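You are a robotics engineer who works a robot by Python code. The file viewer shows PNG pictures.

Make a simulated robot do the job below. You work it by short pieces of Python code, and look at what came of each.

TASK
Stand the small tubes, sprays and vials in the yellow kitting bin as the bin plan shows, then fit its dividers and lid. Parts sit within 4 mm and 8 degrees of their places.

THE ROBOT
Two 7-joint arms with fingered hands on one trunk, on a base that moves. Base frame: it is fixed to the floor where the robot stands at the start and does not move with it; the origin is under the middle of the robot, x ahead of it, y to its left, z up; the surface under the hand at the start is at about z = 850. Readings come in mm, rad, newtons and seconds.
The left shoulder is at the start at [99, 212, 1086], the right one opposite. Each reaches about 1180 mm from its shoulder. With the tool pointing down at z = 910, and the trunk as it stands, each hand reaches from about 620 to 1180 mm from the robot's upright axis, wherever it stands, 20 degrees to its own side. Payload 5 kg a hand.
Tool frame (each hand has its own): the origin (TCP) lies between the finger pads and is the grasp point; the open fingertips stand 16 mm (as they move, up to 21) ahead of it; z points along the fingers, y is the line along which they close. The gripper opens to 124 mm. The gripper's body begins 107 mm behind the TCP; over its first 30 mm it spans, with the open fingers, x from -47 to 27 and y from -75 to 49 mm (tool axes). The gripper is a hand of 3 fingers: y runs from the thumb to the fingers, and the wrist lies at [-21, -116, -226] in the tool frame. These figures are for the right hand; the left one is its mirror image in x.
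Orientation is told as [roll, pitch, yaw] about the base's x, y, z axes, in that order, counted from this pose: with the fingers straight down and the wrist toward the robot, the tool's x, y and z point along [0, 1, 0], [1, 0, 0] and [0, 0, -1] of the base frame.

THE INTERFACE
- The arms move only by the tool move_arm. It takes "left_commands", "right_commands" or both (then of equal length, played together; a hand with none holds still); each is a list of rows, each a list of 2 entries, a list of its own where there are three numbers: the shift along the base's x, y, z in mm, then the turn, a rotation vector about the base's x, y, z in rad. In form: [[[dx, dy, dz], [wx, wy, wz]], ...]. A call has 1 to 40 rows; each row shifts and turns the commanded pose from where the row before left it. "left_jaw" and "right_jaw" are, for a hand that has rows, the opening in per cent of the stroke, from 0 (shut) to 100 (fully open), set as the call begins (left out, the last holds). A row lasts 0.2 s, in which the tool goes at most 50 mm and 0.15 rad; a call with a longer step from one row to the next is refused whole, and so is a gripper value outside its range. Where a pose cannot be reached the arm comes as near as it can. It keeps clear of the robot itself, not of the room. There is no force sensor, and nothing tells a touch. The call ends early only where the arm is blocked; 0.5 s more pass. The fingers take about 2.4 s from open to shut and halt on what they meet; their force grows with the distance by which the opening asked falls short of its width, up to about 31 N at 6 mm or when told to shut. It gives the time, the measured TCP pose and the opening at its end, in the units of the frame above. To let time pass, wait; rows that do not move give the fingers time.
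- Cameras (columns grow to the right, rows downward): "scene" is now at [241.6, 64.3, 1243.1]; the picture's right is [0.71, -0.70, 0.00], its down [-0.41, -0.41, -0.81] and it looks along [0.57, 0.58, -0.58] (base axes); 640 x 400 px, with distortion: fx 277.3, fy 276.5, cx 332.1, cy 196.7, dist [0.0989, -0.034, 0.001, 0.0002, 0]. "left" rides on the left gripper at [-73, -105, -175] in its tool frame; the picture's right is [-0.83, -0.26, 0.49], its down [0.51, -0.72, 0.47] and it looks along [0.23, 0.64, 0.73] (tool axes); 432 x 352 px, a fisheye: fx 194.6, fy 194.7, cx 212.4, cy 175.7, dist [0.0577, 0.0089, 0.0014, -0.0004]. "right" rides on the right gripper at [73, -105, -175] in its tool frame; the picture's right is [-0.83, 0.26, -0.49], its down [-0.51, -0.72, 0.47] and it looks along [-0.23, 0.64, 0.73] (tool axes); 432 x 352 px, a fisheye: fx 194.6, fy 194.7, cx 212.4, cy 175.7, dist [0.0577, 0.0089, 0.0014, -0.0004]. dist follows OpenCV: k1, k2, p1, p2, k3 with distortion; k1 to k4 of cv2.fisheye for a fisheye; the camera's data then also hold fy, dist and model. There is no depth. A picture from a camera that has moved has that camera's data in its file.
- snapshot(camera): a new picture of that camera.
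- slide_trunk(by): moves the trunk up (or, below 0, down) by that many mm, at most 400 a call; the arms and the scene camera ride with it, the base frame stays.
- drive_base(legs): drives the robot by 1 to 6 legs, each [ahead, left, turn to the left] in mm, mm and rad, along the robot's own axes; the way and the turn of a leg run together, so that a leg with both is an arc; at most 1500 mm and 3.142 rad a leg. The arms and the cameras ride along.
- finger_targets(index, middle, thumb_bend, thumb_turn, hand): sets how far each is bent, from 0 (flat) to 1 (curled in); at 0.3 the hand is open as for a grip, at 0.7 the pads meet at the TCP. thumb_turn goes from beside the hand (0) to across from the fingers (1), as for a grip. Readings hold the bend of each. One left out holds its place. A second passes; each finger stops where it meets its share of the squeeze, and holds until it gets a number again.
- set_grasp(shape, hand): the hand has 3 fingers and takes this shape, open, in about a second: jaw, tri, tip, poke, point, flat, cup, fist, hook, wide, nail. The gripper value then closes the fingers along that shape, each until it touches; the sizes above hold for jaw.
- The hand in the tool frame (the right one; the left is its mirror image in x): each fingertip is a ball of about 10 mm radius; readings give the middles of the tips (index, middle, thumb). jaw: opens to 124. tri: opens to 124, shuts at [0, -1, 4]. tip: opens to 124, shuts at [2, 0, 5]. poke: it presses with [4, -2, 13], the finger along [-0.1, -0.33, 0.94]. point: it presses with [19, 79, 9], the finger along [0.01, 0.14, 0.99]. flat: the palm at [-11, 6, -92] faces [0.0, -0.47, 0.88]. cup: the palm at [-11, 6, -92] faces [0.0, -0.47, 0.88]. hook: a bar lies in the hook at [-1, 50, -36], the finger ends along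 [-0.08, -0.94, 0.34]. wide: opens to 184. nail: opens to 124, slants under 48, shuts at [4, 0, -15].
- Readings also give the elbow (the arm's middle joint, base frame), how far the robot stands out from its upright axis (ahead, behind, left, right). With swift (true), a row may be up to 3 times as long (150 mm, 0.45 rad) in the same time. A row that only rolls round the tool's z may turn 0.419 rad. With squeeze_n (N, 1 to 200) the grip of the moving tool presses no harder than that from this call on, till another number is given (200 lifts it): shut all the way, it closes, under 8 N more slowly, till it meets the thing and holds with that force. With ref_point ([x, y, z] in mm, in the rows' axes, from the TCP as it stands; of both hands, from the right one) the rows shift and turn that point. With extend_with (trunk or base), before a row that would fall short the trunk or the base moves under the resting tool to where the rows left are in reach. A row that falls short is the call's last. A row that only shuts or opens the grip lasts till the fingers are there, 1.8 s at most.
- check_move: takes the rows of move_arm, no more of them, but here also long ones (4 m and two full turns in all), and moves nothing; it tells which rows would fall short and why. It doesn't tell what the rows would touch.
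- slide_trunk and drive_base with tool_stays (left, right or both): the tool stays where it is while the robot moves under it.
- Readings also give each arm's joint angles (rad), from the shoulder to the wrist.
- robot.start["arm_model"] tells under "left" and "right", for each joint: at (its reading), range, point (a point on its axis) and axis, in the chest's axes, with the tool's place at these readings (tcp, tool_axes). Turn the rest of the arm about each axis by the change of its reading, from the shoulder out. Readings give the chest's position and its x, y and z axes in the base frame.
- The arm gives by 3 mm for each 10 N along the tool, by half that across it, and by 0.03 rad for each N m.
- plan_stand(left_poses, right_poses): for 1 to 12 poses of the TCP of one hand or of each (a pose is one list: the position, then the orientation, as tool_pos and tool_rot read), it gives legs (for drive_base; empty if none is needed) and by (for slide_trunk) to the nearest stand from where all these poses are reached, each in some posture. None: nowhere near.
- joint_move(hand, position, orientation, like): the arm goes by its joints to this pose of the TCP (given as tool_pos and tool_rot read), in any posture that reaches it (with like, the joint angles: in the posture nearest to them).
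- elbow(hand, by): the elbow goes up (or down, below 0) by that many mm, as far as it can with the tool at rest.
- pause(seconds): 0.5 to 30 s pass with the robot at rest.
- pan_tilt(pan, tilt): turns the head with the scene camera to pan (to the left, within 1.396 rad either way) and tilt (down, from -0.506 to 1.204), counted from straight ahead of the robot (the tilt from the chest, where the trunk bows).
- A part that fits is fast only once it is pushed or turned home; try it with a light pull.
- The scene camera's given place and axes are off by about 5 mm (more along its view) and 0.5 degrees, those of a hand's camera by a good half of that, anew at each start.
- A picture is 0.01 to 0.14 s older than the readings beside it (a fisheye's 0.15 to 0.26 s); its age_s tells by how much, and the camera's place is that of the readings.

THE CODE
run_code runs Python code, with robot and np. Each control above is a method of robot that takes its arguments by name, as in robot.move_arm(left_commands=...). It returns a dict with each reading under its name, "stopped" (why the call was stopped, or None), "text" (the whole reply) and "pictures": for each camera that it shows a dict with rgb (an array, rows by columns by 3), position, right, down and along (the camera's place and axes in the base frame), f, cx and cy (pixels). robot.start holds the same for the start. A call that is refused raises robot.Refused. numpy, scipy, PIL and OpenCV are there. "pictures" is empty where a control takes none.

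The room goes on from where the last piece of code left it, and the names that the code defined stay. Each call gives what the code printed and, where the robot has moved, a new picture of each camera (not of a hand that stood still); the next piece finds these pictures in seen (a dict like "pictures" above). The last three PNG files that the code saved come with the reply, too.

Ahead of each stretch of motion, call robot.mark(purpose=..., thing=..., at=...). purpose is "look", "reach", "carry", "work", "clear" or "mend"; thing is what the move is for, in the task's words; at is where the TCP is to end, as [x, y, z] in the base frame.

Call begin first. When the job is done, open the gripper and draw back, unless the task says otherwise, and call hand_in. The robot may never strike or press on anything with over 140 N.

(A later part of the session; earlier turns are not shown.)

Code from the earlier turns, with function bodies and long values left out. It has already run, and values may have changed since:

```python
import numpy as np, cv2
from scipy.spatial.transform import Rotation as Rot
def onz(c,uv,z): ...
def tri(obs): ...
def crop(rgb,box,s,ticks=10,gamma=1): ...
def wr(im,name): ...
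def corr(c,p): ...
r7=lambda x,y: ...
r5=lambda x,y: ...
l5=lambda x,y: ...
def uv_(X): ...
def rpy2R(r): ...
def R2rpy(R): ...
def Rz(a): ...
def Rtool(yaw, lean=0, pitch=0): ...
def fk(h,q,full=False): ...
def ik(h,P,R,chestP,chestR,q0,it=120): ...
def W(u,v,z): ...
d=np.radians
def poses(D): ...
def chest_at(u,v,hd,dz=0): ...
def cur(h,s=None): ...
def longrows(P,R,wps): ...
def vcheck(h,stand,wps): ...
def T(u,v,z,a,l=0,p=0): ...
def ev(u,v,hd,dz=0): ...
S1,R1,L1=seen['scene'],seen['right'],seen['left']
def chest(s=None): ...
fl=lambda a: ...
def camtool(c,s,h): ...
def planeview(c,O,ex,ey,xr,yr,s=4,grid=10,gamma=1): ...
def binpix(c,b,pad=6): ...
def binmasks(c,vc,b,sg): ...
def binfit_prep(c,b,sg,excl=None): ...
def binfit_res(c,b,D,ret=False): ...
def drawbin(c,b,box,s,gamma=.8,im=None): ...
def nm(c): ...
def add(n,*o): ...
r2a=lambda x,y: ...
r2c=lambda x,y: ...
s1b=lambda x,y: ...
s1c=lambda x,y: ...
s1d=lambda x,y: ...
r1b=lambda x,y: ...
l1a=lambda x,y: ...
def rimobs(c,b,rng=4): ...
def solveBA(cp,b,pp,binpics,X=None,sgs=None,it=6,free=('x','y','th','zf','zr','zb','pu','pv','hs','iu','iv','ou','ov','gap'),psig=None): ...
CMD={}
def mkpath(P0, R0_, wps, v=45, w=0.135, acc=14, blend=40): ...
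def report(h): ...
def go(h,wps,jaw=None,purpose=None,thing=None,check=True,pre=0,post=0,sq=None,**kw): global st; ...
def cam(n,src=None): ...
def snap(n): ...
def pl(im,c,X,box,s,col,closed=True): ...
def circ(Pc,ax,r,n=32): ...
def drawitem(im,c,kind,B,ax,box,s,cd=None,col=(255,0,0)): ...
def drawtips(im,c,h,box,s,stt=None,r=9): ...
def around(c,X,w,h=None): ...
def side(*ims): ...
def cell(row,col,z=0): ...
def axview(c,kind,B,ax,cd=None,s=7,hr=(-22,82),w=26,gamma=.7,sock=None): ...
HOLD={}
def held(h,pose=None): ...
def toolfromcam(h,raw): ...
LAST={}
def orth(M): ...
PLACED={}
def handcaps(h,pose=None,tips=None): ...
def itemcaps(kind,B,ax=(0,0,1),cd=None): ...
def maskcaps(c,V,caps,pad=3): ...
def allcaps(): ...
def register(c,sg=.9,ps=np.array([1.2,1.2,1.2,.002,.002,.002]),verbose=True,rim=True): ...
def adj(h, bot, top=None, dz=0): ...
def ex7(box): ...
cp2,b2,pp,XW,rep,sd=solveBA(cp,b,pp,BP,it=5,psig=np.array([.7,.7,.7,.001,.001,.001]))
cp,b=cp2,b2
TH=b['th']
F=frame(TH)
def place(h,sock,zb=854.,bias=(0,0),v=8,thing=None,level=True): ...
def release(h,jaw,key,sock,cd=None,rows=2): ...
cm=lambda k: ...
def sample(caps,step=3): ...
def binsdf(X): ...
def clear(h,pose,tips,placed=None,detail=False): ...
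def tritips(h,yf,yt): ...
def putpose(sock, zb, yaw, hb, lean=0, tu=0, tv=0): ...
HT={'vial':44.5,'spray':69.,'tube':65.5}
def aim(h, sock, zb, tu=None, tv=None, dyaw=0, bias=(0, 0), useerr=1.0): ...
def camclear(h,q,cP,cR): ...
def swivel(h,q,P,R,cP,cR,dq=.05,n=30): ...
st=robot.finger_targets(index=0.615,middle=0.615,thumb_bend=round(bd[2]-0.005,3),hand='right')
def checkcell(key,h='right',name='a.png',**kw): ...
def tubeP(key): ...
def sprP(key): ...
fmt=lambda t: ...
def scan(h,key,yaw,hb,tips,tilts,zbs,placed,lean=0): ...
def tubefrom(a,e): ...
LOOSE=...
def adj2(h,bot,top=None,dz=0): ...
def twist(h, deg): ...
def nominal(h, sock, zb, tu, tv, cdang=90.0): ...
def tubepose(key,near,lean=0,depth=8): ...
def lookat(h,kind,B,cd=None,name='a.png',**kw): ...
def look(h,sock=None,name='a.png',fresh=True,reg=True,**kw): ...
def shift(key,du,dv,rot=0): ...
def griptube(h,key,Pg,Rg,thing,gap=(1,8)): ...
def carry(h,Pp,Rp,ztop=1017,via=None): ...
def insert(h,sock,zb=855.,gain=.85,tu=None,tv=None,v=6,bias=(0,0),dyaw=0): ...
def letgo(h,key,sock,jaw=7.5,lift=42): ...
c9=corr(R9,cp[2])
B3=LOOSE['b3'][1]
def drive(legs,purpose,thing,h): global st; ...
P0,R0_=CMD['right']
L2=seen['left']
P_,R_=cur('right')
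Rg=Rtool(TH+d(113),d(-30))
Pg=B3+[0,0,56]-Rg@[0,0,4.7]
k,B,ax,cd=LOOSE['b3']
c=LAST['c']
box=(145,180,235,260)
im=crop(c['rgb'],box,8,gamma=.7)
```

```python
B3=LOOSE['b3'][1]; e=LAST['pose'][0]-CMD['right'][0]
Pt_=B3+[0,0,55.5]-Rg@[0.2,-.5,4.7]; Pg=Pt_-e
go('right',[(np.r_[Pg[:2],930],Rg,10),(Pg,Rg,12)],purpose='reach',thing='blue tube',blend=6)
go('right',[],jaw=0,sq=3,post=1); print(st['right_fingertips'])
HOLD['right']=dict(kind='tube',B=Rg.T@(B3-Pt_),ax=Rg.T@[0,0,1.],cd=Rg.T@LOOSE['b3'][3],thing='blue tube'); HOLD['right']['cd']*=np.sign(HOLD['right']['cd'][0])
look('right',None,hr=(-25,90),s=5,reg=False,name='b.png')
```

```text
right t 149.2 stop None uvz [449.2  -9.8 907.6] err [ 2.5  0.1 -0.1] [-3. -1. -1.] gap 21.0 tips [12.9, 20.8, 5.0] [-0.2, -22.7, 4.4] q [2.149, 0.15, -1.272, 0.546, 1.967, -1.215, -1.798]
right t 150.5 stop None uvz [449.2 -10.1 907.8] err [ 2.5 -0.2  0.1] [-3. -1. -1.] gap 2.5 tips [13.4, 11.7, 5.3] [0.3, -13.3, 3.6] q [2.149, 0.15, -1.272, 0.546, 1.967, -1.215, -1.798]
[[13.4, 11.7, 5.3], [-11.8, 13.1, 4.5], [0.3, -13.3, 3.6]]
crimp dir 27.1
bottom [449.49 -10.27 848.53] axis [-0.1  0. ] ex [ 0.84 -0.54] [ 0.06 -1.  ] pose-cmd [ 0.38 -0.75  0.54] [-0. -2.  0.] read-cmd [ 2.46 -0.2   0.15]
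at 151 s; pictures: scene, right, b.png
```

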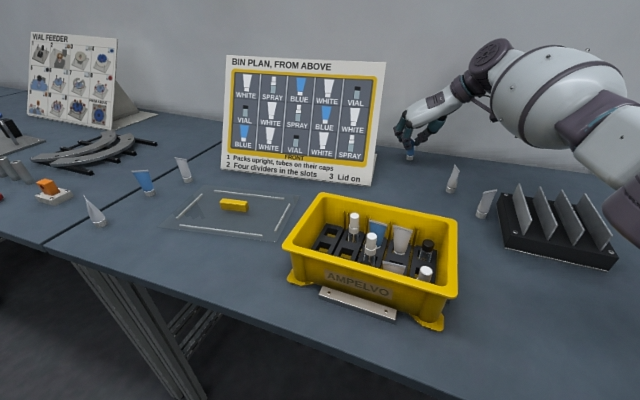

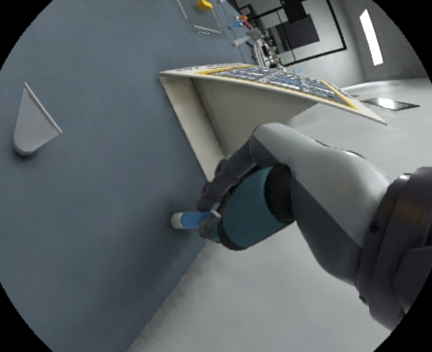

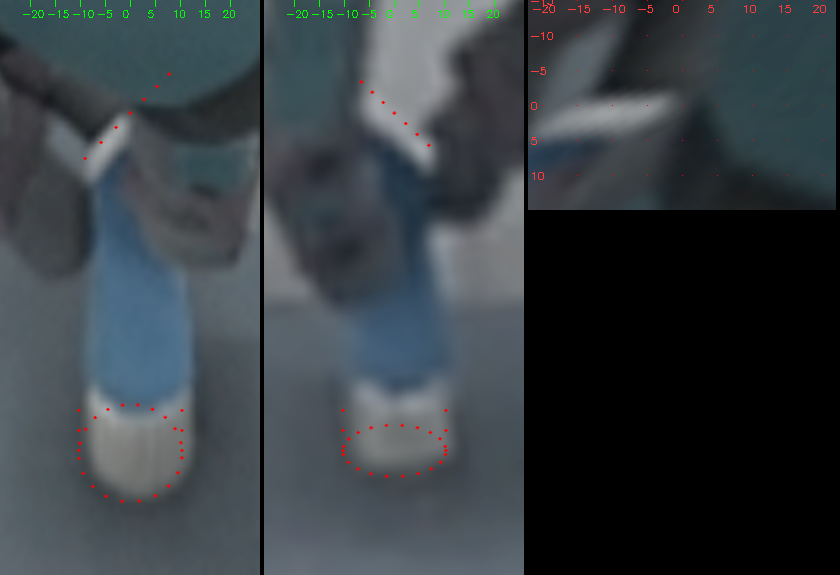

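```python
adj('right',(2,1),(0.3,0),dz=-.5); twist('right',7); del LOOSE['b3']
sock=cell('m',4); tp=np.array(st['right_fingertips'])
for tu,tv,ca in((0,0,90),(0,0,95),(-2,0,92),(2,0,92),(0,-4,92)): print(tu,tv,ca,[fmt(clear('right',nominal('right',sock,zb,tu,tv,ca),tp+[[0,2.5,0],[0,2.5,0],[0,-2.5,0]],detail=True)) for zb in (857,860,862)])
Pp,Rp=nominal('right',sock,880,0,0,92); print(np.degrees(R2rpy(Rp)))
P0,R0_=CMD['right']
go('right',[(P0+[0,0,35]-F[0]*4,R0_,20),(np.r_[P0[:2],1005]-F[0]*70,R0_),(np.r_[Pp[:2],1012],Rp),(Pp,Rp,18)],purpose='carry',thing='blue tube',blend=25)
look('right',sock,hr=(-35,88),s=6)
```

```text
in hand [27.07 -2.03 53.85] [-27.92   1.22]
0 0 90 ['(12.6,-6.0)', '(13.7,-4.3)', '(14.7,-3.2)']
0 0 95 ['(14.5,-5.0)', '(15.5,-3.5)', '(16.4,-2.6)']
-2 0 92 ['(16.5,-3.2)', '(17.7,-1.7)', '(18.6,-0.7)']
2 0 92 ['(10.1,-8.2)', '(11.1,-6.5)', '(12.0,-5.4)']
0 -4 92 ['(13.8,-4.5)', '(15.0,-3.4)', '(16.0,-2.5)']
[-29.17  -1.22   9.09]
right t 156.1 stop None uvz [  4.2 -40.6 937.8] err [ 3.   0.9 -2.4] [ 5. -1. -1.] gap 3.2 tips [13.4, 11.7, 5.3] [0.3, -13.3, 3.6] q [2.67, 0.22, -1.88, 2.054, 1.426, -1.864, 1.778]
  reg [ 3.12  0.57 -0.99] [-0.4  1.1 -0.6] [(17118, 0.12), (6, 0.32)]
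crimp dir 91.9
bottom [  1.92 -43.36 880.75] axis [-0.1 -0.3] ex [-0.9  -0.43] [ 0.03 -1.  ] pose-cmd [1.79 0.32 0.76] [ 5. -2. -1.] read-cmd [ 3.02  0.88 -2.44]
off socket [1.92 0.62]
at 156 s; pictures: scene, right, a.png
```

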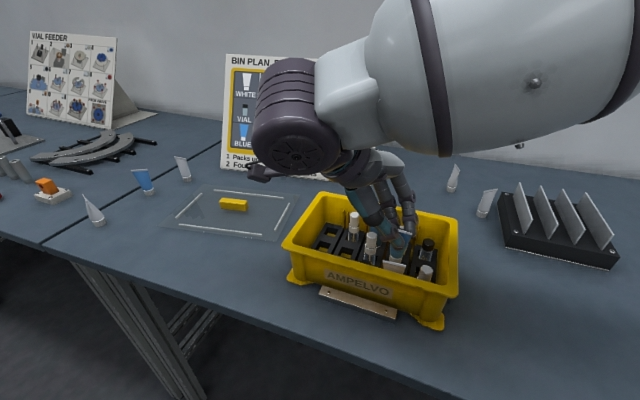

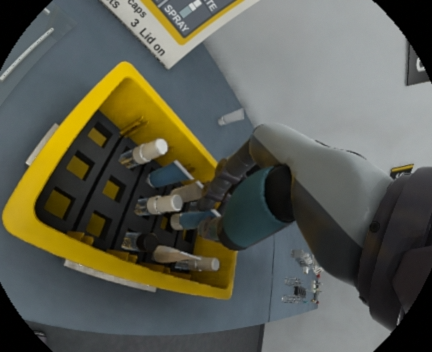

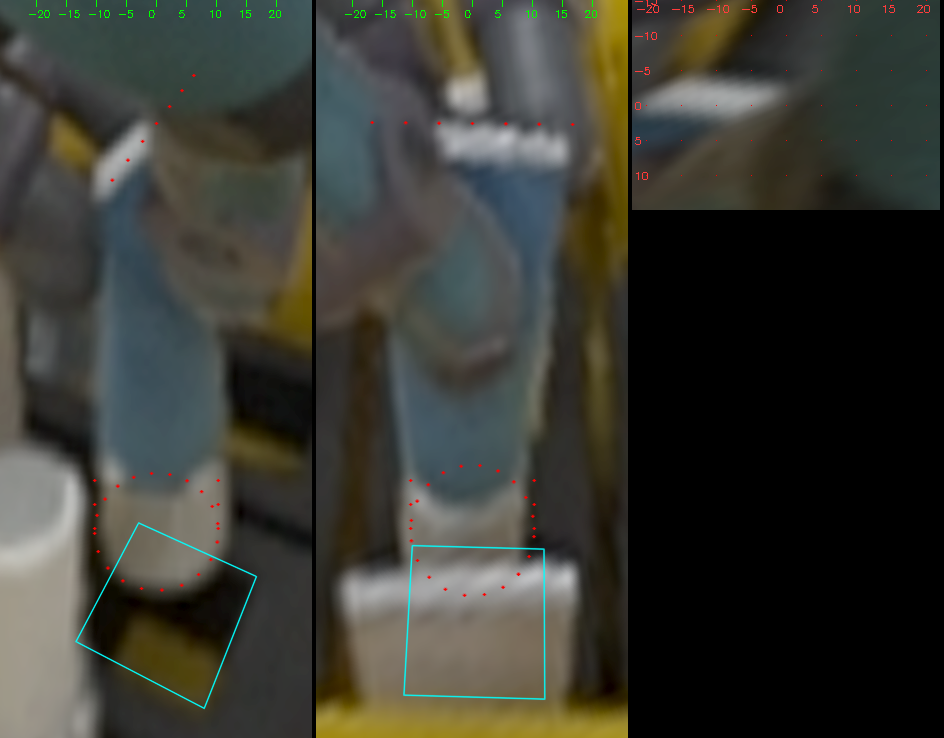

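```python
adj('right',(1.1,-1.4),(-1.2,-1.2),dz=-.5)
for tu in (1,0,-1,-2,-3,-4): print(tu,[fmt(clear('right',aim('right',sock,zb,tu,0,1,useerr=0),tp+[[0,2.5,0],[0,2.5,0],[0,-2.5,0]],detail=True)) for zb in (858,860.5)])
best=max((clear('right',aim('right',sock,860,tu,0,1,useerr=0),tp+[[0,2.5,0],[0,2.5,0],[0,-2.5,0]]),tu) for tu in np.arange(-5,1,.5)); print(best)
P1,R1_=aim('right',sock,872,best[1],0,1,useerr=.9)
go('right',[(P1,R1_,5)],purpose='carry',thing='blue tube',acc=3)
look('right',sock,hr=(-35,88),s=6)
```

```text
in hand [28.19 -4.1  53.75] [-27.65   3.47]
1 ['(14.4,-4.8)', '(15.5,-3.4)']
0 ['(16.0,-3.6)', '(17.1,-2.2)']
-1 ['(17.7,-2.3)', '(18.8,-1.1)']
-2 ['(19.3,-1.1)', '(20.5,0.1)']
-3 ['(20.2,-0.5)', '(21.1,1.3)']
-4 ['(18.6,-1.6)', '(19.5,0.7)']
(np.float64(1.0545625491467945), np.float64(-3.0))
right t 157.9 stop None uvz [ -1.5 -42.7 931.2] err [ 2.7  0.4 -0.9] [-2.  3.  2.] gap 3.2 tips [13.4, 11.7, 5.3] [0.3, -13.3, 3.6] q [2.688, 0.195, -1.911, 2.107, 1.374, -1.874, 1.855]
  reg [-0.49 -0.34 -0.88] [-3.  -0.9  0.4] [(14416, 0.11), (7, 1.24)]
crimp dir 93.0
bottom [ -0.46 -42.83 870.96] axis [-2.6  0.3] ex [-0.88 -0.47] [ 0.04 -1.  ] pose-cmd [ 1.56  1.75 -0.34] [-0.  5. -0.] read-cmd [ 2.66  0.37 -0.87]
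off socket [-0.46  1.15]
at 158 s; pictures: scene, right, a.png
```

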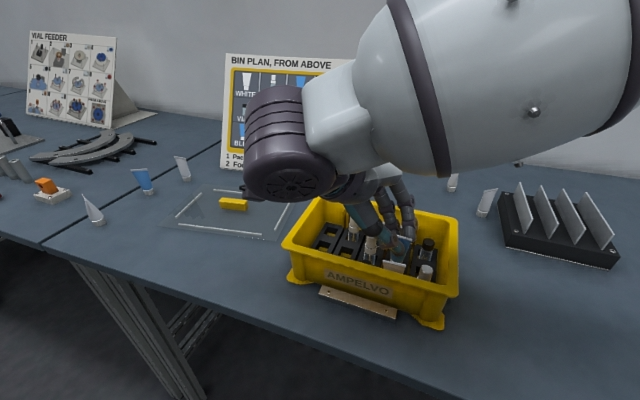

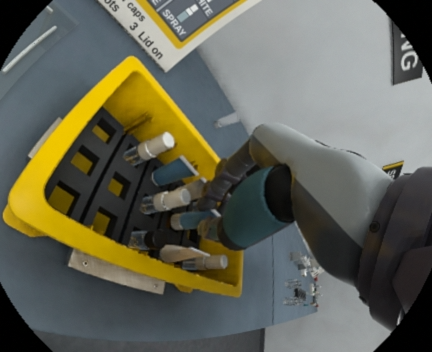

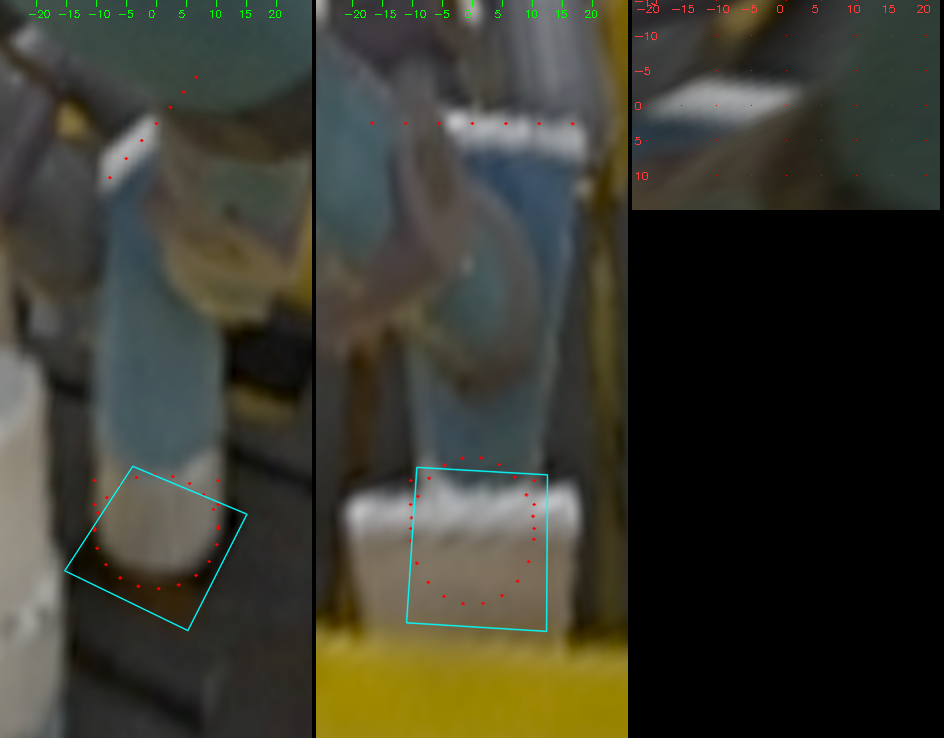

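```python
adj('right',(0.2,1.1),(-0.3,1.5),dz=1.2)
insert('right',sock,859.5,v=4.5)
look('right',sock,hr=(-25,88),s=5)
```

```text
in hand [26.73 -3.52 53.22] [-27.82   4.17]
right t 159.2 stop None uvz [ -1.  -42.5 918.5] err [ 3.1  0.6 -0.9] [-1.  5.  2.] gap 3.2 tips [13.4, 11.7, 5.3] [0.3, -13.3, 3.6] q [2.669, 0.188, -1.923, 2.108, 1.356, -1.871, 1.869]
  reg [ 0.67  0.55 -2.63] [-0.5 -0.4 -1.7] [(14426, 0.11), (8, 0.47)]
crimp dir 93.1
bottom [ -0.35 -44.44 860.76] axis [-2.   0.1] ex [-0.88 -0.48] [ 0.03 -1.  ] pose-cmd [1.2  1.38 0.91] [-2.  4.  1.] read-cmd [ 3.1   0.56 -0.89]
off socket [-0.35 -0.46]
at 159 s; pictures: scene, right, a.png
```

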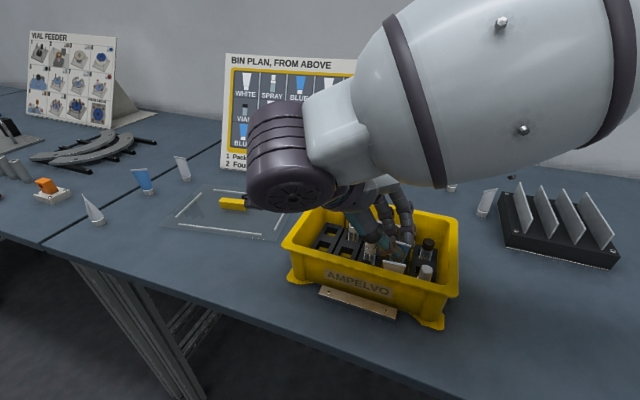

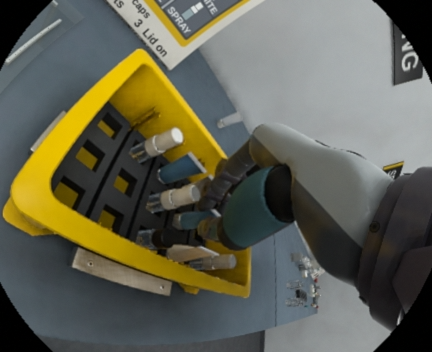

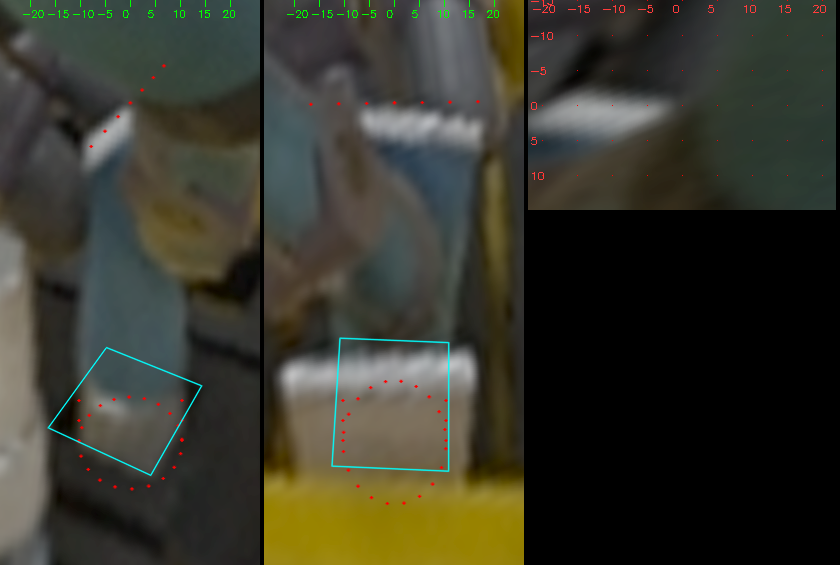

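```python
letgo('right','m4',sock,jaw=7.5,lift=48)
for i in range(1,5):
    a_,e_=XW[f'd{i}b'],XW[f'd{i}f']; cd=(a_-e_)*[1,1,0]; LOOSE[f'd{i}']=('div',np.r_[((a_+e_)/2)[:2],853.],(0,0,1),cd/np.linalg.norm(cd))
Pg,Rg,a=tubepose('w2',40); print(a,clear('right',(Pg,Rg),tritips('right',21,22),{k:v for k,v in LOOSE.items() if k!='w2'},True))
Pg=Pg-F[0]*2
go('right',[(np.r_[Pg[:2],980]-F[0]*10,Rg),(Pg+[0,0,28],Rg,22)],jaw=17,purpose='reach',thing='white tube',blend=25)
lookat('right','tube',LOOSE['w2'][1],LOOSE['w2'][3],hr=(-25,95),s=5)
cs=register(LAST['sc'],.7); im=crop(cs['rgb'],(300,195,460,300),6,ticks=0,gamma=.8)
def drawplaced(im,c,box,s):
    for k,(kind,B,ax,cd) in PLACED.items():
        if kind=='tube': pl(im,c,np.array([B+[0,0,67.5]-cd*17,B+[0,0,67.5]+cd*17]),box,s,(255,0,0),False)
        elif kind=='div': pl(im,c,np.array([B+[0,0,DH]-cd*65,B+[0,0,DH]+cd*65]),box,s,(0,255,0),False)
        else: pl(im,c,circ(B+[0,0,HT[kind]],[0,0,1],8.5),box,s,(255,0,0))
    return im
wr(drawplaced(im,cs,(300,195,460,300),6),'b.png')
```

```text
right t 160.5 stop None uvz [ -1.1 -42.5 918.8] err [ 3.   0.6 -0.6] [-1.  2.  4.] gap 8.9 tips [13.0, 14.7, 6.2] [0.3, -14.9, 2.5] q [2.669, 0.19, -1.923, 2.108, 1.356, -1.871, 1.869]
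right t 162.3 stop None uvz [ -1.5 -42.7 967.2] err [ 2.5  0.4 -0.2] [-1.  2.  4.] gap 10.8 tips [12.0, 14.2, 4.8] [0.3, -14.9, 2.5] q [2.728, 0.213, -1.869, 2.098, 1.412, -1.894, 1.81]
39.40986289659372 (np.float64(137.5), np.float64(20.3))
right t 165.1 stop None uvz [ 227.1 -189.6  942.2] err [0.7 1.1 0.5] [ 1.  2. -3.] gap 21.9 tips [12.7, 19.8, 4.3] [-0.3, -21.0, 3.9] q [2.426, 0.859, -1.705, 1.759, 1.524, -0.962, 0.337]
top view right [ 0.63 -0.77] up [0.77 0.63]
ex [ 0.07 -1.  ] [-0.23 -0.97] item in tool [-1.12 -0.36 92.14] pose-cmd [ 1.15  0.77 -0.06] read-cmd [0.74 1.08 0.5 ]
  reg [-0.5   0.47 -0.76] [-0.9 -0.3  0.8] [(2560, 0.25), (30, 0.22)]
at 165 s; pictures: scene, right, a.png, b.png
```

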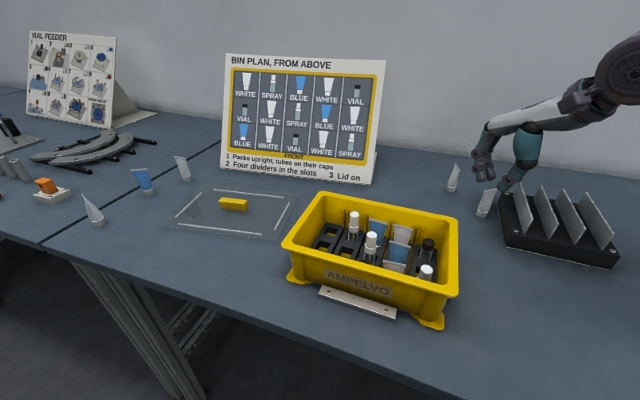

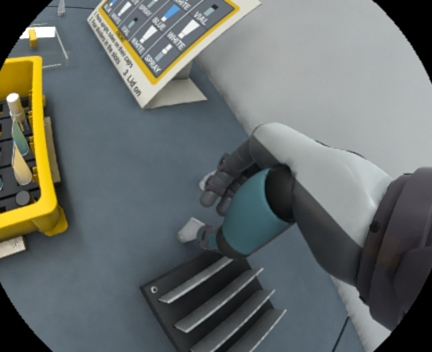

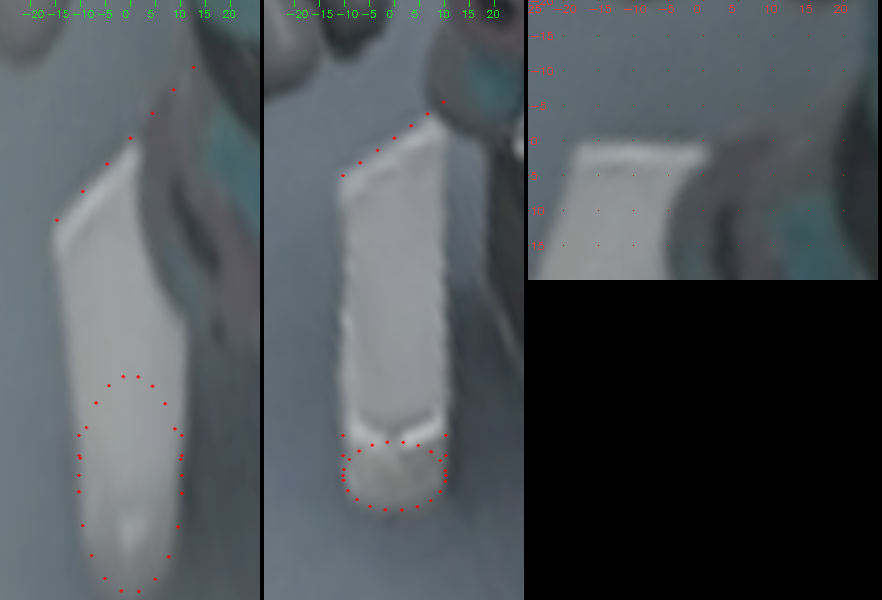

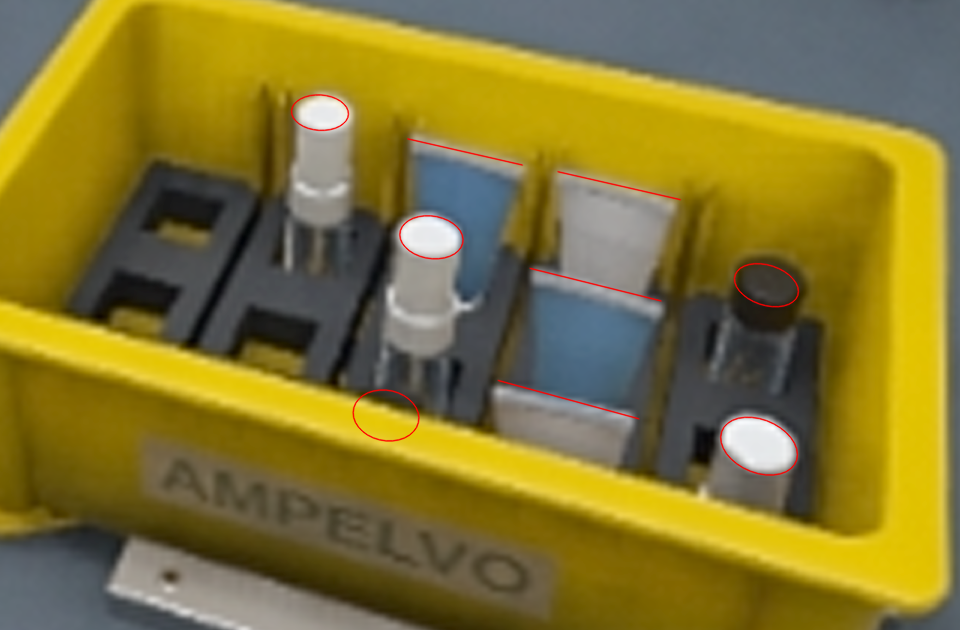

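```python
Pg=Pg+Rg@[-.8,-.6,0]-[0,0,1]
griptube('right','w2',Pg,Rg,'white tube',gap=(0,8)); H=HOLD['right']; H['B']=np.array([0.3,-0.8,65.]); 
sock=cell('m',5); tp=np.array(st['right_fingertips']); assert tp[:2,1].mean()-tp[2,1]>21.5
for tu,tv in((0,0),(2,1),(3,2)): print(tu,tv,[fmt(clear('right',nominal('right',sock,zb,tu,tv),tp+[[0,3,0],[0,3,0],[0,-3,0]],detail=True)) for zb in (855,858)])
Pp,Rp=nominal('right',sock,880,2,1); carry('right',Pp-F[0]*1.5-F[1]*.7,Rp)
look('right',sock,hr=(-35,88),s=6)
```

```text
right t 166.3 stop None uvz [ 228.8 -192.5  911.8] err [ 2.4 -0.8 -0.9] [ 1.  2. -1.] gap 21.9 tips [12.7, 19.8, 4.3] [-0.3, -21.0, 3.9] q [2.391, 0.862, -1.726, 1.765, 1.487, -0.922, 0.346]
right t 167.8 stop None uvz [ 228.7 -192.5  912.1] err [ 2.3 -0.8 -0.6] [ 3.  5. -0.] gap 3.6 tips [11.4, 11.3, 4.7] [0.2, -14.3, 4.2] q [2.391, 0.862, -1.726, 1.765, 1.487, -0.922, 0.346]
[[ 11.4  11.3   4.7]
 [-12.7   8.1   5.1]
 [  0.2 -14.3   4.2]]
twist -7.56349589706718
0 0 ['(4.1,1.5)', '(4.2,3.2)']
2 1 ['(5.2,3.9)', '(5.2,5.5)']
3 2 ['(6.2,3.5)', '(6.3,4.7)']
right t 171.3 stop None uvz [  3.2 -87.3 945.2] err [1.6 0.5 0.3] [3. 3. 0.] gap 3.6 tips [11.4, 11.3, 4.7] [0.2, -14.3, 4.2] q [2.555, 0.702, -1.723, 2.316, 1.216, -1.445, 1.585]
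  reg [-0.84 -0.17  0.15] [-1.9 -1.4  0.1] [(11188, 0.21), (22, 0.34)]
crimp dir 90.2
bottom [ -0.4  -88.42 879.56] axis [2.3 0.9] ex [-0.46 -0.89] [-0.08 -1.  ] pose-cmd [ 1.45  0.12 -0.46] [2. 5. 2.] read-cmd [1.58 0.46 0.28]
off socket [-0.4  -0.46]
at 171 s; pictures: scene, right, a.png
```

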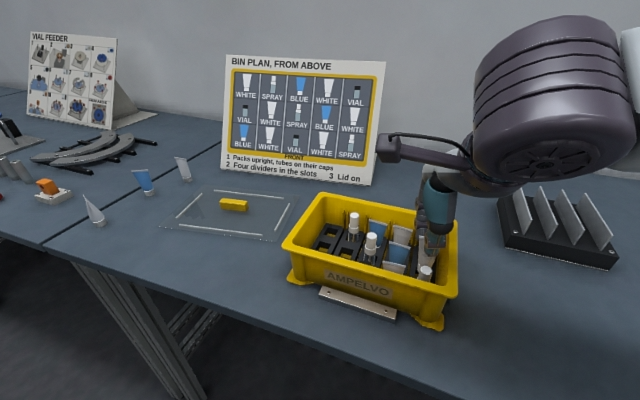

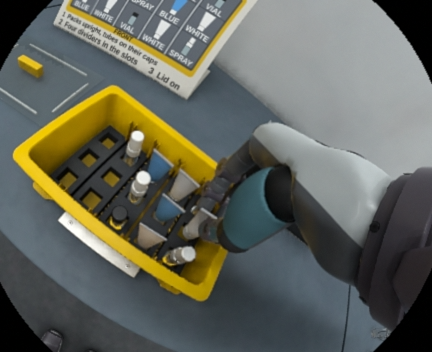

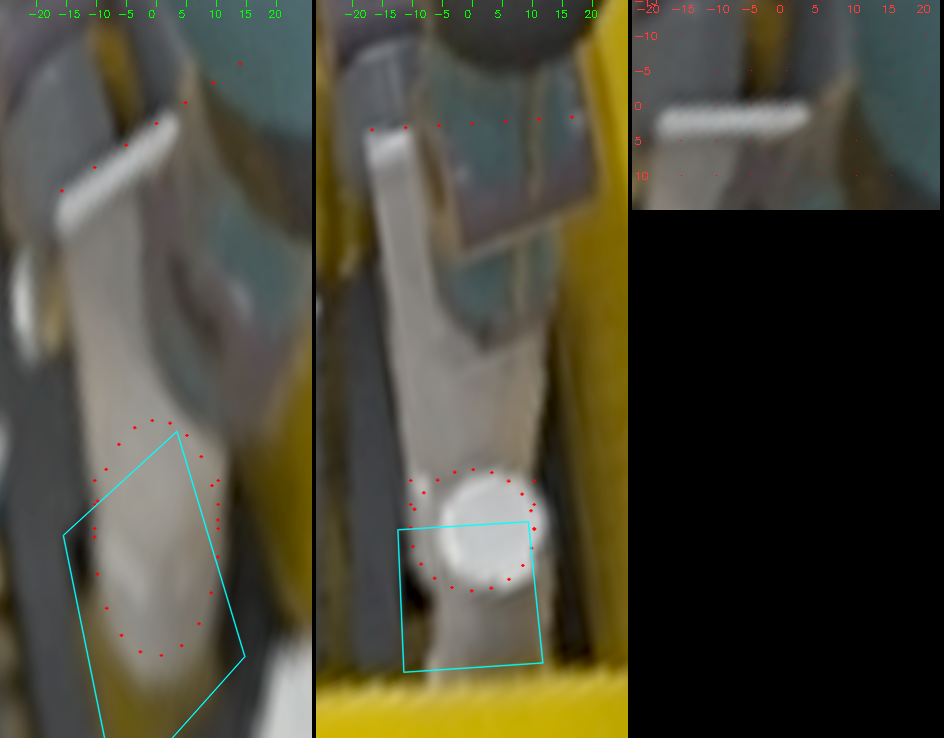

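```python
adj2('right',(-1.8,0.45),(-1.2,0.3),dz=-.8)
insert('right',sock,856,v=5,gain=.9)
look('right',sock,hr=(-25,88),s=5)
```

```text
in hand [ 0.99 -2.52 65.87] [-0.19  0.49]
right t 173.0 stop None uvz [  6.7 -87.7 922.7] err [3.1 0.  0.5] [5. 7. 2.] gap 3.6 tips [11.4, 11.3, 4.7] [0.2, -14.3, 4.2] q [2.529, 0.698, -1.752, 2.32, 1.168, -1.428, 1.604]
  reg [ 0.87  0.4  -2.73] [-1.8 -0.9 -0.2] [(12506, 0.22), (20, 0.35)]
crimp dir 90.1
bottom [  0.   -87.99 857.49] axis [2.9 0.7] ex [-0.46 -0.89] [-0.08 -1.  ] pose-cmd [1.72 0.02 1.02] [3. 6. 1.] read-cmd [3.11 0.02 0.53]
off socket [ 0.   -0.02]
at 173 s; pictures: scene, right, a.png
```

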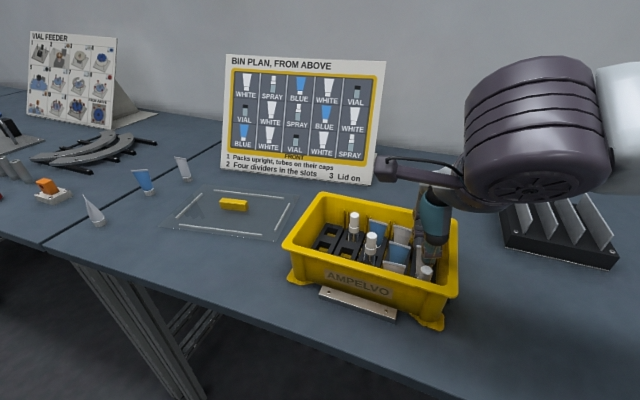

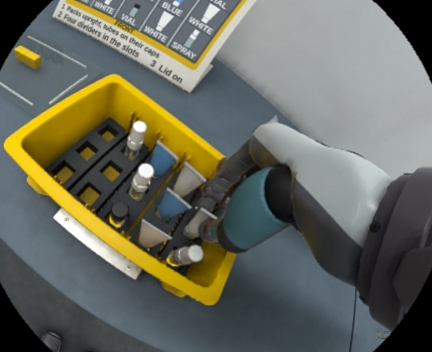

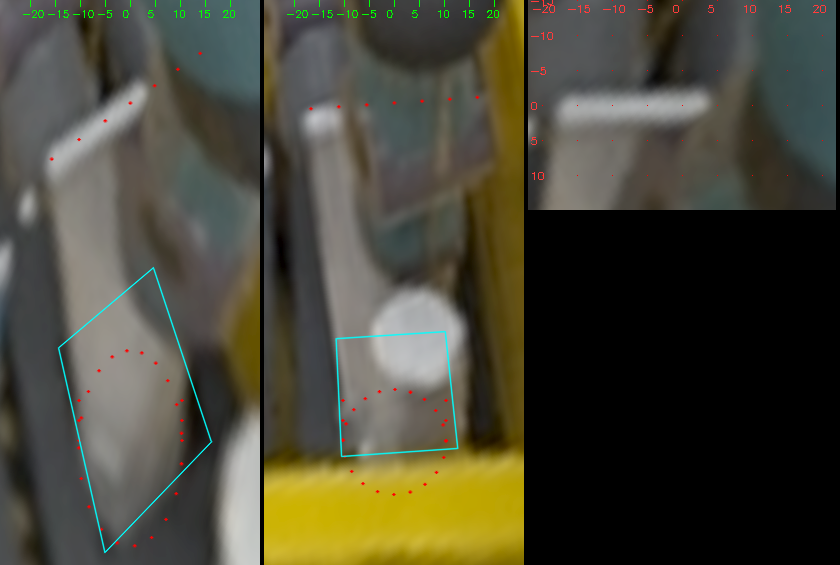

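```python
letgo('right','m5',sock,jaw=7.5,lift=45)
shift('w3',-1.5,0.5)
Pg,Rg,a=tubepose('w3',100); print(a,clear('right',(Pg,Rg),tritips('right',21,22),{k:v for k,v in LOOSE.items() if k!='w3'},True))
q=ik('right',Pg,Rg,*chest(),[2.4,.4,-1.7,1.1,2.2,-1.2,-1.3],5)[0]; print(q,camclear('right',q,*chest()))
Pg=Pg-F[0]*1.5
go('right',[(np.r_[Pg[:2],975]-F[0]*15,Rg),(Pg+[0,0,28],Rg,22)],jaw=17,purpose='reach',thing='white tube',blend=25)
lookat('right','tube',LOOSE['w3'][1],LOOSE['w3'][3],hr=(-25,95),s=5)
```

```text
right t 174.1 stop None uvz [  6.6 -87.7 922.9] err [3.  0.  0.7] [5. 7. 2.] gap 8.4 tips [12.8, 13.8, 5.2] [-0.2, -15.4, 3.8] q [2.529, 0.698, -1.752, 2.32, 1.168, -1.428, 1.602]
right t 175.7 stop None uvz [  6.8 -87.6 967.8] err [3.1 0.1 0.6] [5. 7. 2.] gap 8.4 tips [12.8, 13.8, 5.2] [-0.2, -15.4, 3.8] q [2.595, 0.703, -1.702, 2.299, 1.271, -1.45, 1.559]
107.48684077250991 (np.float64(190.0), np.float64(81.5))
[ 2.32  0.43 -1.7   0.95  2.33 -1.41 -1.35] (-88, 62)
right t 179.8 stop None uvz [ 307.6 -127.2  941. ] err [ 1.4  0.1 -0.7] [-2.  6. -3.] gap 19.7 tips [11.7, 20.2, 4.9] [-0.7, -22.0, 4.4] q [2.243, 0.421, -1.449, 0.925, 2.138, -1.524, -1.274]
top view right [0.95 0.3 ] up [-0.3   0.95]
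ex [ 0.96 -0.29] [-0.11 -0.99] item in tool [ 0.66 -0.23 92.21] pose-cmd [2.46 0.08 0.  ] read-cmd [ 1.38  0.15 -0.7 ]
at 180 s; pictures: scene, right, a.png
```

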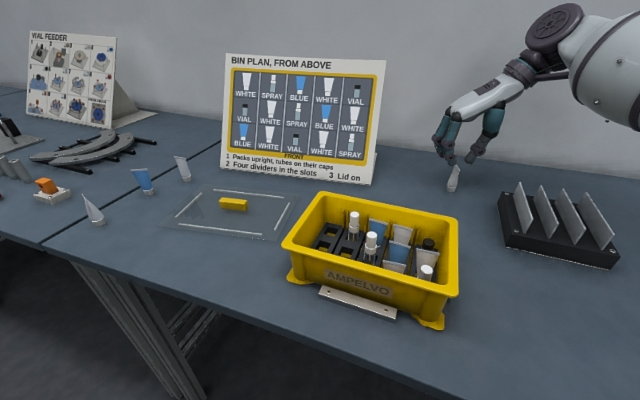

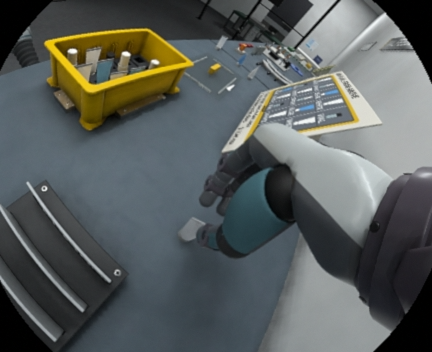

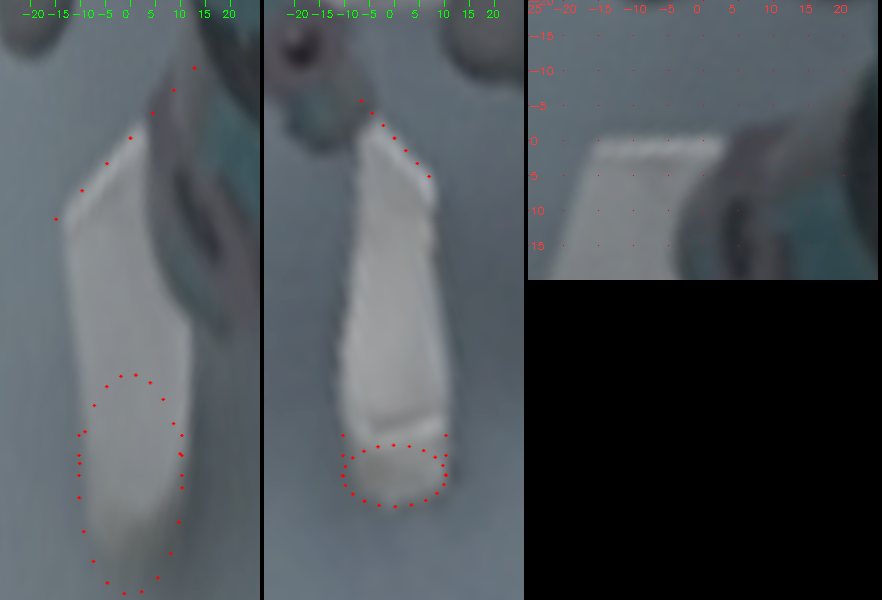

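```python
Pg=Pg+Rg@[-.7,-.2,0]-[0,0,.7]
griptube('right','w3',Pg,Rg,'white tube',gap=(0,8)); H=HOLD['right']; H['B']=np.array([0.3,-1.5,65.5]); 
sock=cell('f',2); tp=np.array(st['right_fingertips']); assert tp[:2,1].mean()-tp[2,1]>21.5
for tu,tv in((7,0),(9,0)): print(tu,tv,[fmt(clear('right',nominal('right',sock,zb,tu,tv),tp+[[0,3,0],[0,3,0],[0,-3,0]],detail=True)) for zb in (857,860)])
Pp,Rp=nominal('right',sock,905,8,0); carry('right',Pp-F[0]*1.5,Rp)
look('right',sock,hr=(-25,88),s=6)
```

```text
right t 181.0 stop None uvz [ 309.2 -128.1  913.1] err [ 2.3 -0.7  0.1] [-4.  5. -3.] gap 19.7 tips [11.7, 20.2, 4.9] [-0.7, -22.0, 4.4] q [2.206, 0.424, -1.442, 0.932, 2.115, -1.501, -1.288]
right t 182.3 stop None uvz [ 309.3 -128.1  913. ] err [ 2.4 -0.7  0. ] [-4.  5. -3.] gap 3.7 tips [11.9, 11.6, 5.6] [1.0, -11.8, 3.6] q [2.206, 0.422, -1.442, 0.93, 2.115, -1.501, -1.288]
[[ 11.9  11.6   5.6]
 [-12.   12.5   4.7]
 [  1.  -11.8   3.6]]
twist 2.1565626747147926
7 0 ['(1.6,13.1)', '(3.2,13.8)']
9 0 ['(4.1,12.7)', '(5.8,13.3)']
right t 187.1 stop None uvz [-30.8  43.3 968.2] err [ 2.2 -0.3 -1.5] [ 0.  1. -0.] gap 3.8 tips [12.4, 11.5, 5.6] [0.1, -12.1, 3.0] q [2.592, 0.358, -1.656, 2.128, 1.428, -1.574, 1.869]
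  reg [-0.17  0.7  -0.35] [-0.9 -0.2 -0.3] [(4696, 0.15), (9, 0.3)]
crimp dir 90.0
bottom [-42.37  42.53 903.4 ] axis [8.2 0. ] ex [-0.6  -0.79] [ 0.27 -0.96] pose-cmd [ 1.36 -1.44 -1.64] [-0.  3. -1.] read-cmd [ 2.16 -0.28 -1.46]
off socket [-0.36 -1.45]
at 187 s; pictures: scene, right, a.png
```

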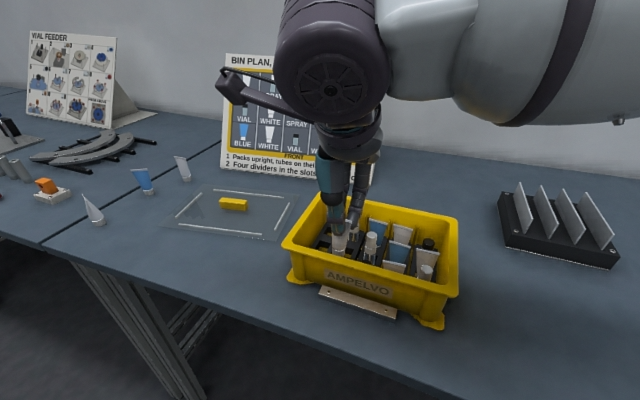

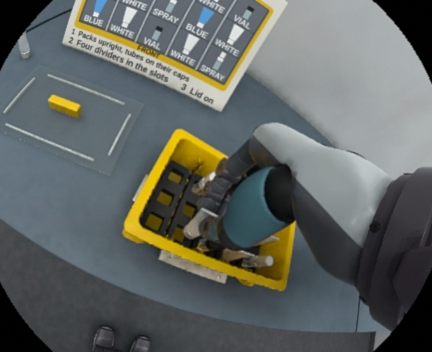

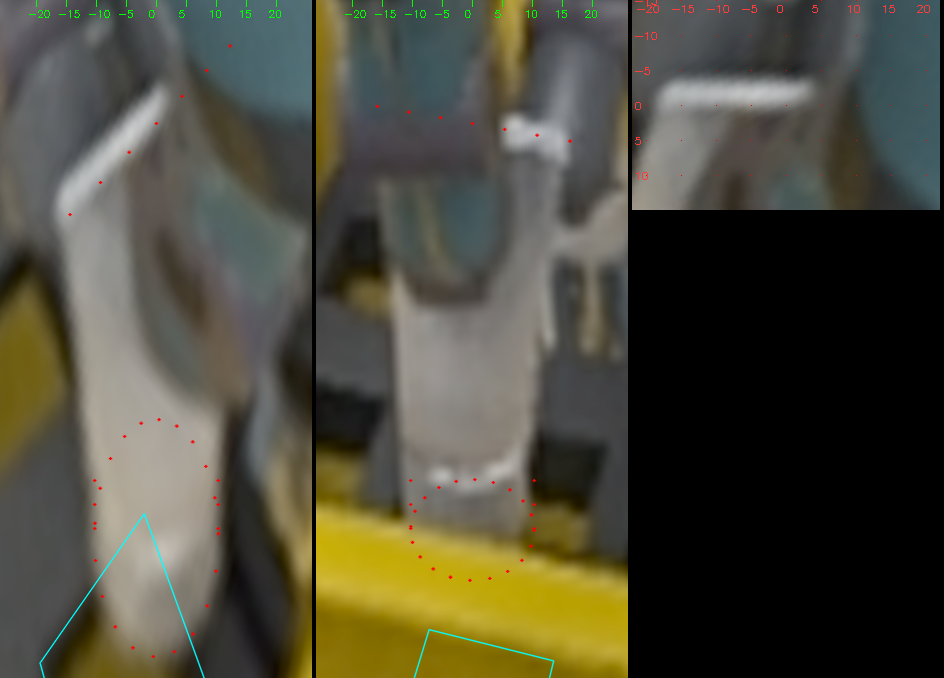

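```python
adj('right',(0,-1),(-2,-.7),dz=1.2)
P1,R1_=aim('right',sock,873,9,0,0,bias=(-.3,0),useerr=.8)
go('right',[(P1,R1_,12)],purpose='carry',thing='white tube',acc=5)
look('right',sock,hr=(-35,88),s=6)
```

```text
in hand [ 1.02 -2.51 64.3 ] [0.49 2.31]
right t 188.6 stop None uvz [-30.   42.2 937.5] err [ 3.5 -1.3 -0.4] [3. 5. 1.] gap 3.8 tips [12.4, 11.5, 5.6] [0.1, -12.1, 3.0] q [2.553, 0.351, -1.691, 2.157, 1.346, -1.56, 1.916]
  reg [-1.71  0.34 -0.04] [-0.7 -1.   0.6] [(4620, 0.15), (5, 0.15)]
crimp dir 90.0
bottom [-41.47  45.1  873.37] axis [ 8.9 -0.2] ex [-0.56 -0.83] [ 0.27 -0.96] pose-cmd [ 1.9  -0.21 -0.94] [3. 3. 2.] read-cmd [ 3.5  -1.33 -0.38]
off socket [0.54 1.12]
at 189 s; pictures: scene, right, a.png
```

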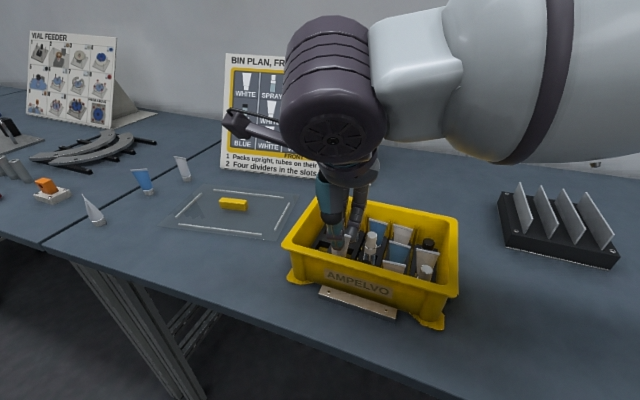

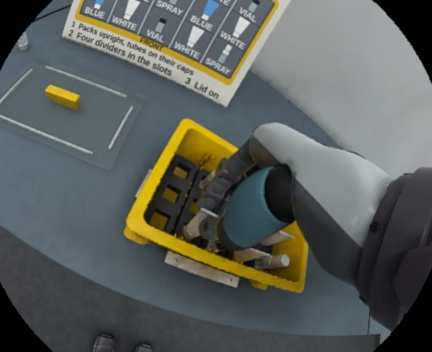

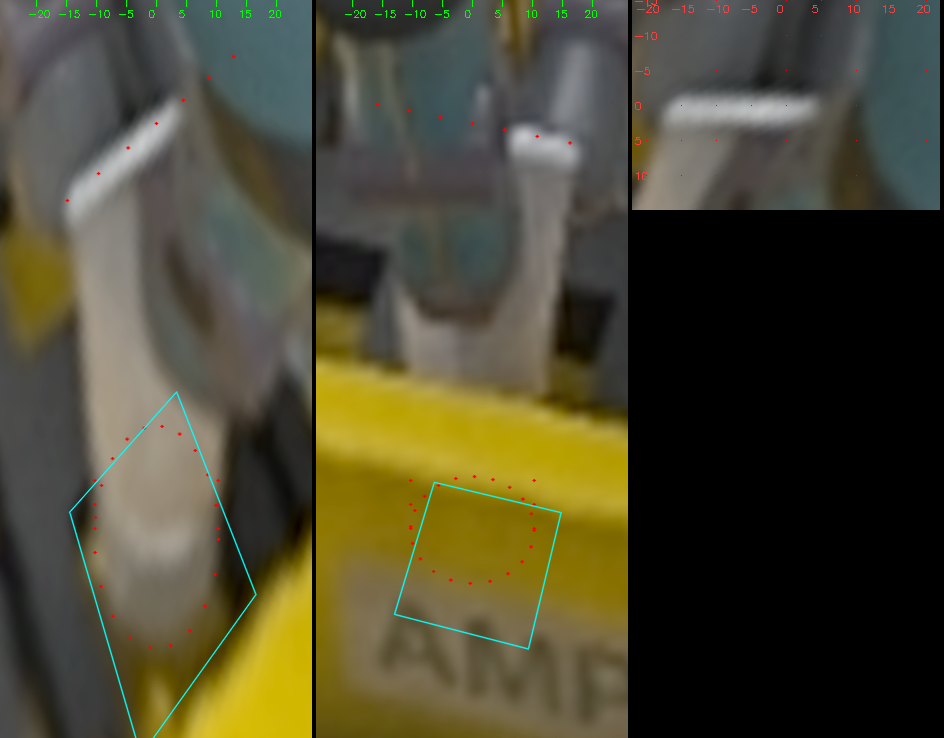

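```python
adj2('right',(0.4,-0.5),(0.3,-.6))
insert('right',sock,859,v=4.5,bias=(-.4,0))
look('right',sock,hr=(-25,88),s=5)
```

```text
in hand [ 0.53 -2.1  64.25] [0.4  2.23]
right t 190.0 stop None uvz [-30.8  43.8 922.9] err [ 3.8  0.7 -0.6] [2. 4. 2.] gap 3.8 tips [12.4, 11.5, 5.6] [0.1, -12.1, 3.0] q [2.536, 0.346, -1.716, 2.164, 1.319, -1.546, 1.934]
  reg [ 0.26  1.36 -0.01] [-1.2  0.3 -0.1] [(4512, 0.15), (4, 0.28)]
crimp dir 90.0
bottom [-41.71  44.3  859.77] axis [ 8.8 -0.2] ex [-0.56 -0.82] [ 0.27 -0.96] pose-cmd [ 2.45  0.03 -0.17] [3. 3. 1.] read-cmd [ 3.84  0.74 -0.61]
off socket [0.3  0.32]
at 190 s; pictures: scene, right, a.png
```

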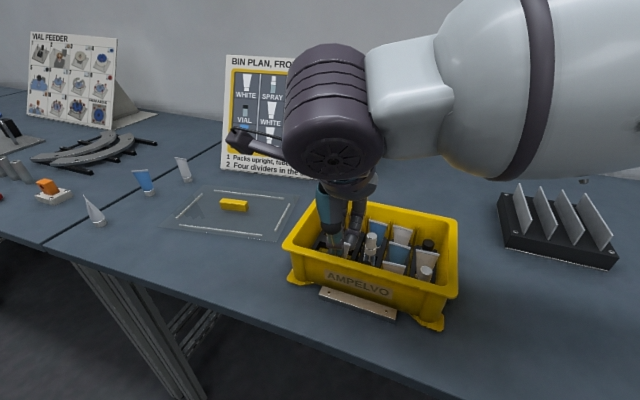

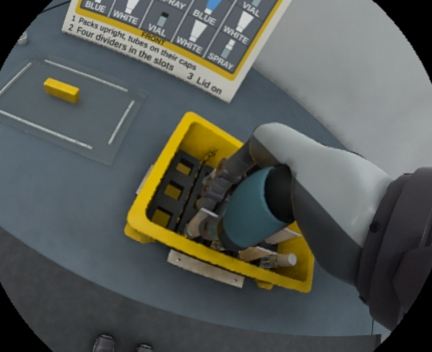

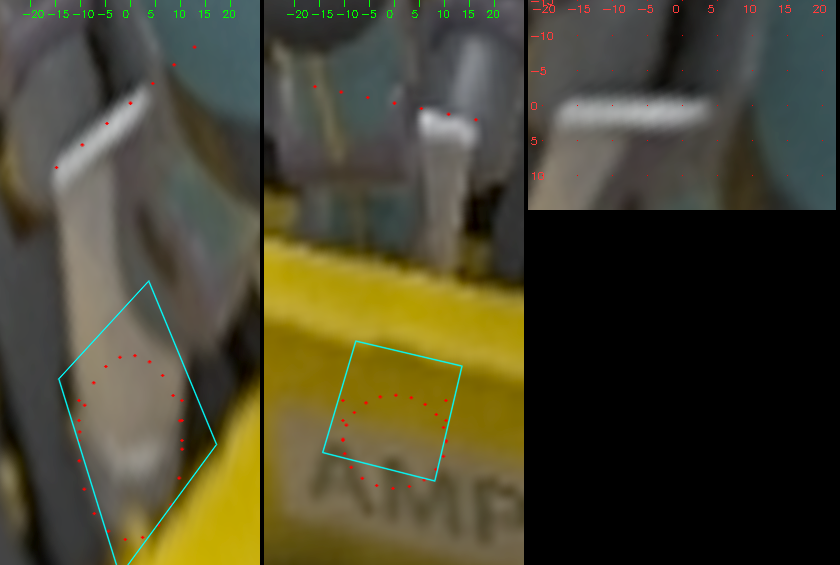

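```python
letgo('right','f2',sock,jaw=7.5,lift=45)
checkcell('f2',hr=(-20,85),s=4,name='b.png')
X,e=tri([(corr(L1,cp[1]),(183.1,89.1))]+[(corr(L2,cp[1]),(186.3,94.0))]); 
for Lx in (L1,L2): 
    cL=corr(Lx,cp[1]); g=Lx['rgb'][80:102,176:192].astype(float).sum(-1); g=cv2.GaussianBlur(g,(0,0),.8); i,j=np.unravel_index(g.argmin(),g.shape)
    w=np.clip(g.min()+120-g[i-3:i+4,j-3:j+4],0,None); yy,xx=np.mgrid[-3:4,-3:4]; uvp=(176+j+(w*xx).sum()/w.sum(),80+i+(w*yy).sum()/w.sum()); print(uvp,uv_(onz(cL,uvp,887.5)))
wr(crop(L2['rgb'],(160,75,215,120),14,ticks=5,gamma=.8),'a.png')
def vcheck(h,stand,wps):
    x,y,h0=st['robot x, y, heading']; u,v,hd=stand; p0=W(u,v,0); Rr=Rz(h0-(TH+d(hd)))
    w=[(np.array([x,y,0])+Rr@(p-p0),Rr@r) for p,r in wps]
    return robot.check_move(**{h+'_commands':longrows(*CMD[h],w)})['text'].split('\n')[0]
for stand in [(-590,230,-15),(-590,200,-22),(-560,280,-5)]:
    print(stand,vcheck('left',stand,[T(250,600,1050,-60,10),T(430,560,960,-80,15),T(461,540,893,-80,15)]))
```

```text
right t 191.0 stop None uvz [-30.8  43.8 923.2] err [ 3.8  0.7 -0.3] [4. 4. 0.] gap 8.1 tips [12.2, 13.7, 4.6] [0.2, -14.7, 3.4] q [2.538, 0.346, -1.714, 2.164, 1.319, -1.546, 1.934]
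right t 192.7 stop None uvz [-31.8  42.5 967.2] err [ 2.9 -0.5 -1.3] [4. 4. 0.] gap 8.3 tips [12.2, 13.7, 4.6] [0.2, -14.7, 3.4] q [2.601, 0.358, -1.662, 2.145, 1.405, -1.569, 1.892]
(np.float64(183.21536291980877), np.float64(89.13883118313097)) [469.39 540.07 887.5 ]
(np.float64(185.27065950075962), np.float64(93.7600326804744)) [471.83 541.03 887.5 ]
(-590, 230, -15) every row is in reach
(-590, 200, -22) every row is in reach
(-560, 280, -5) every row is in reach
at 193 s; pictures: scene, right, b.png, a.png
```

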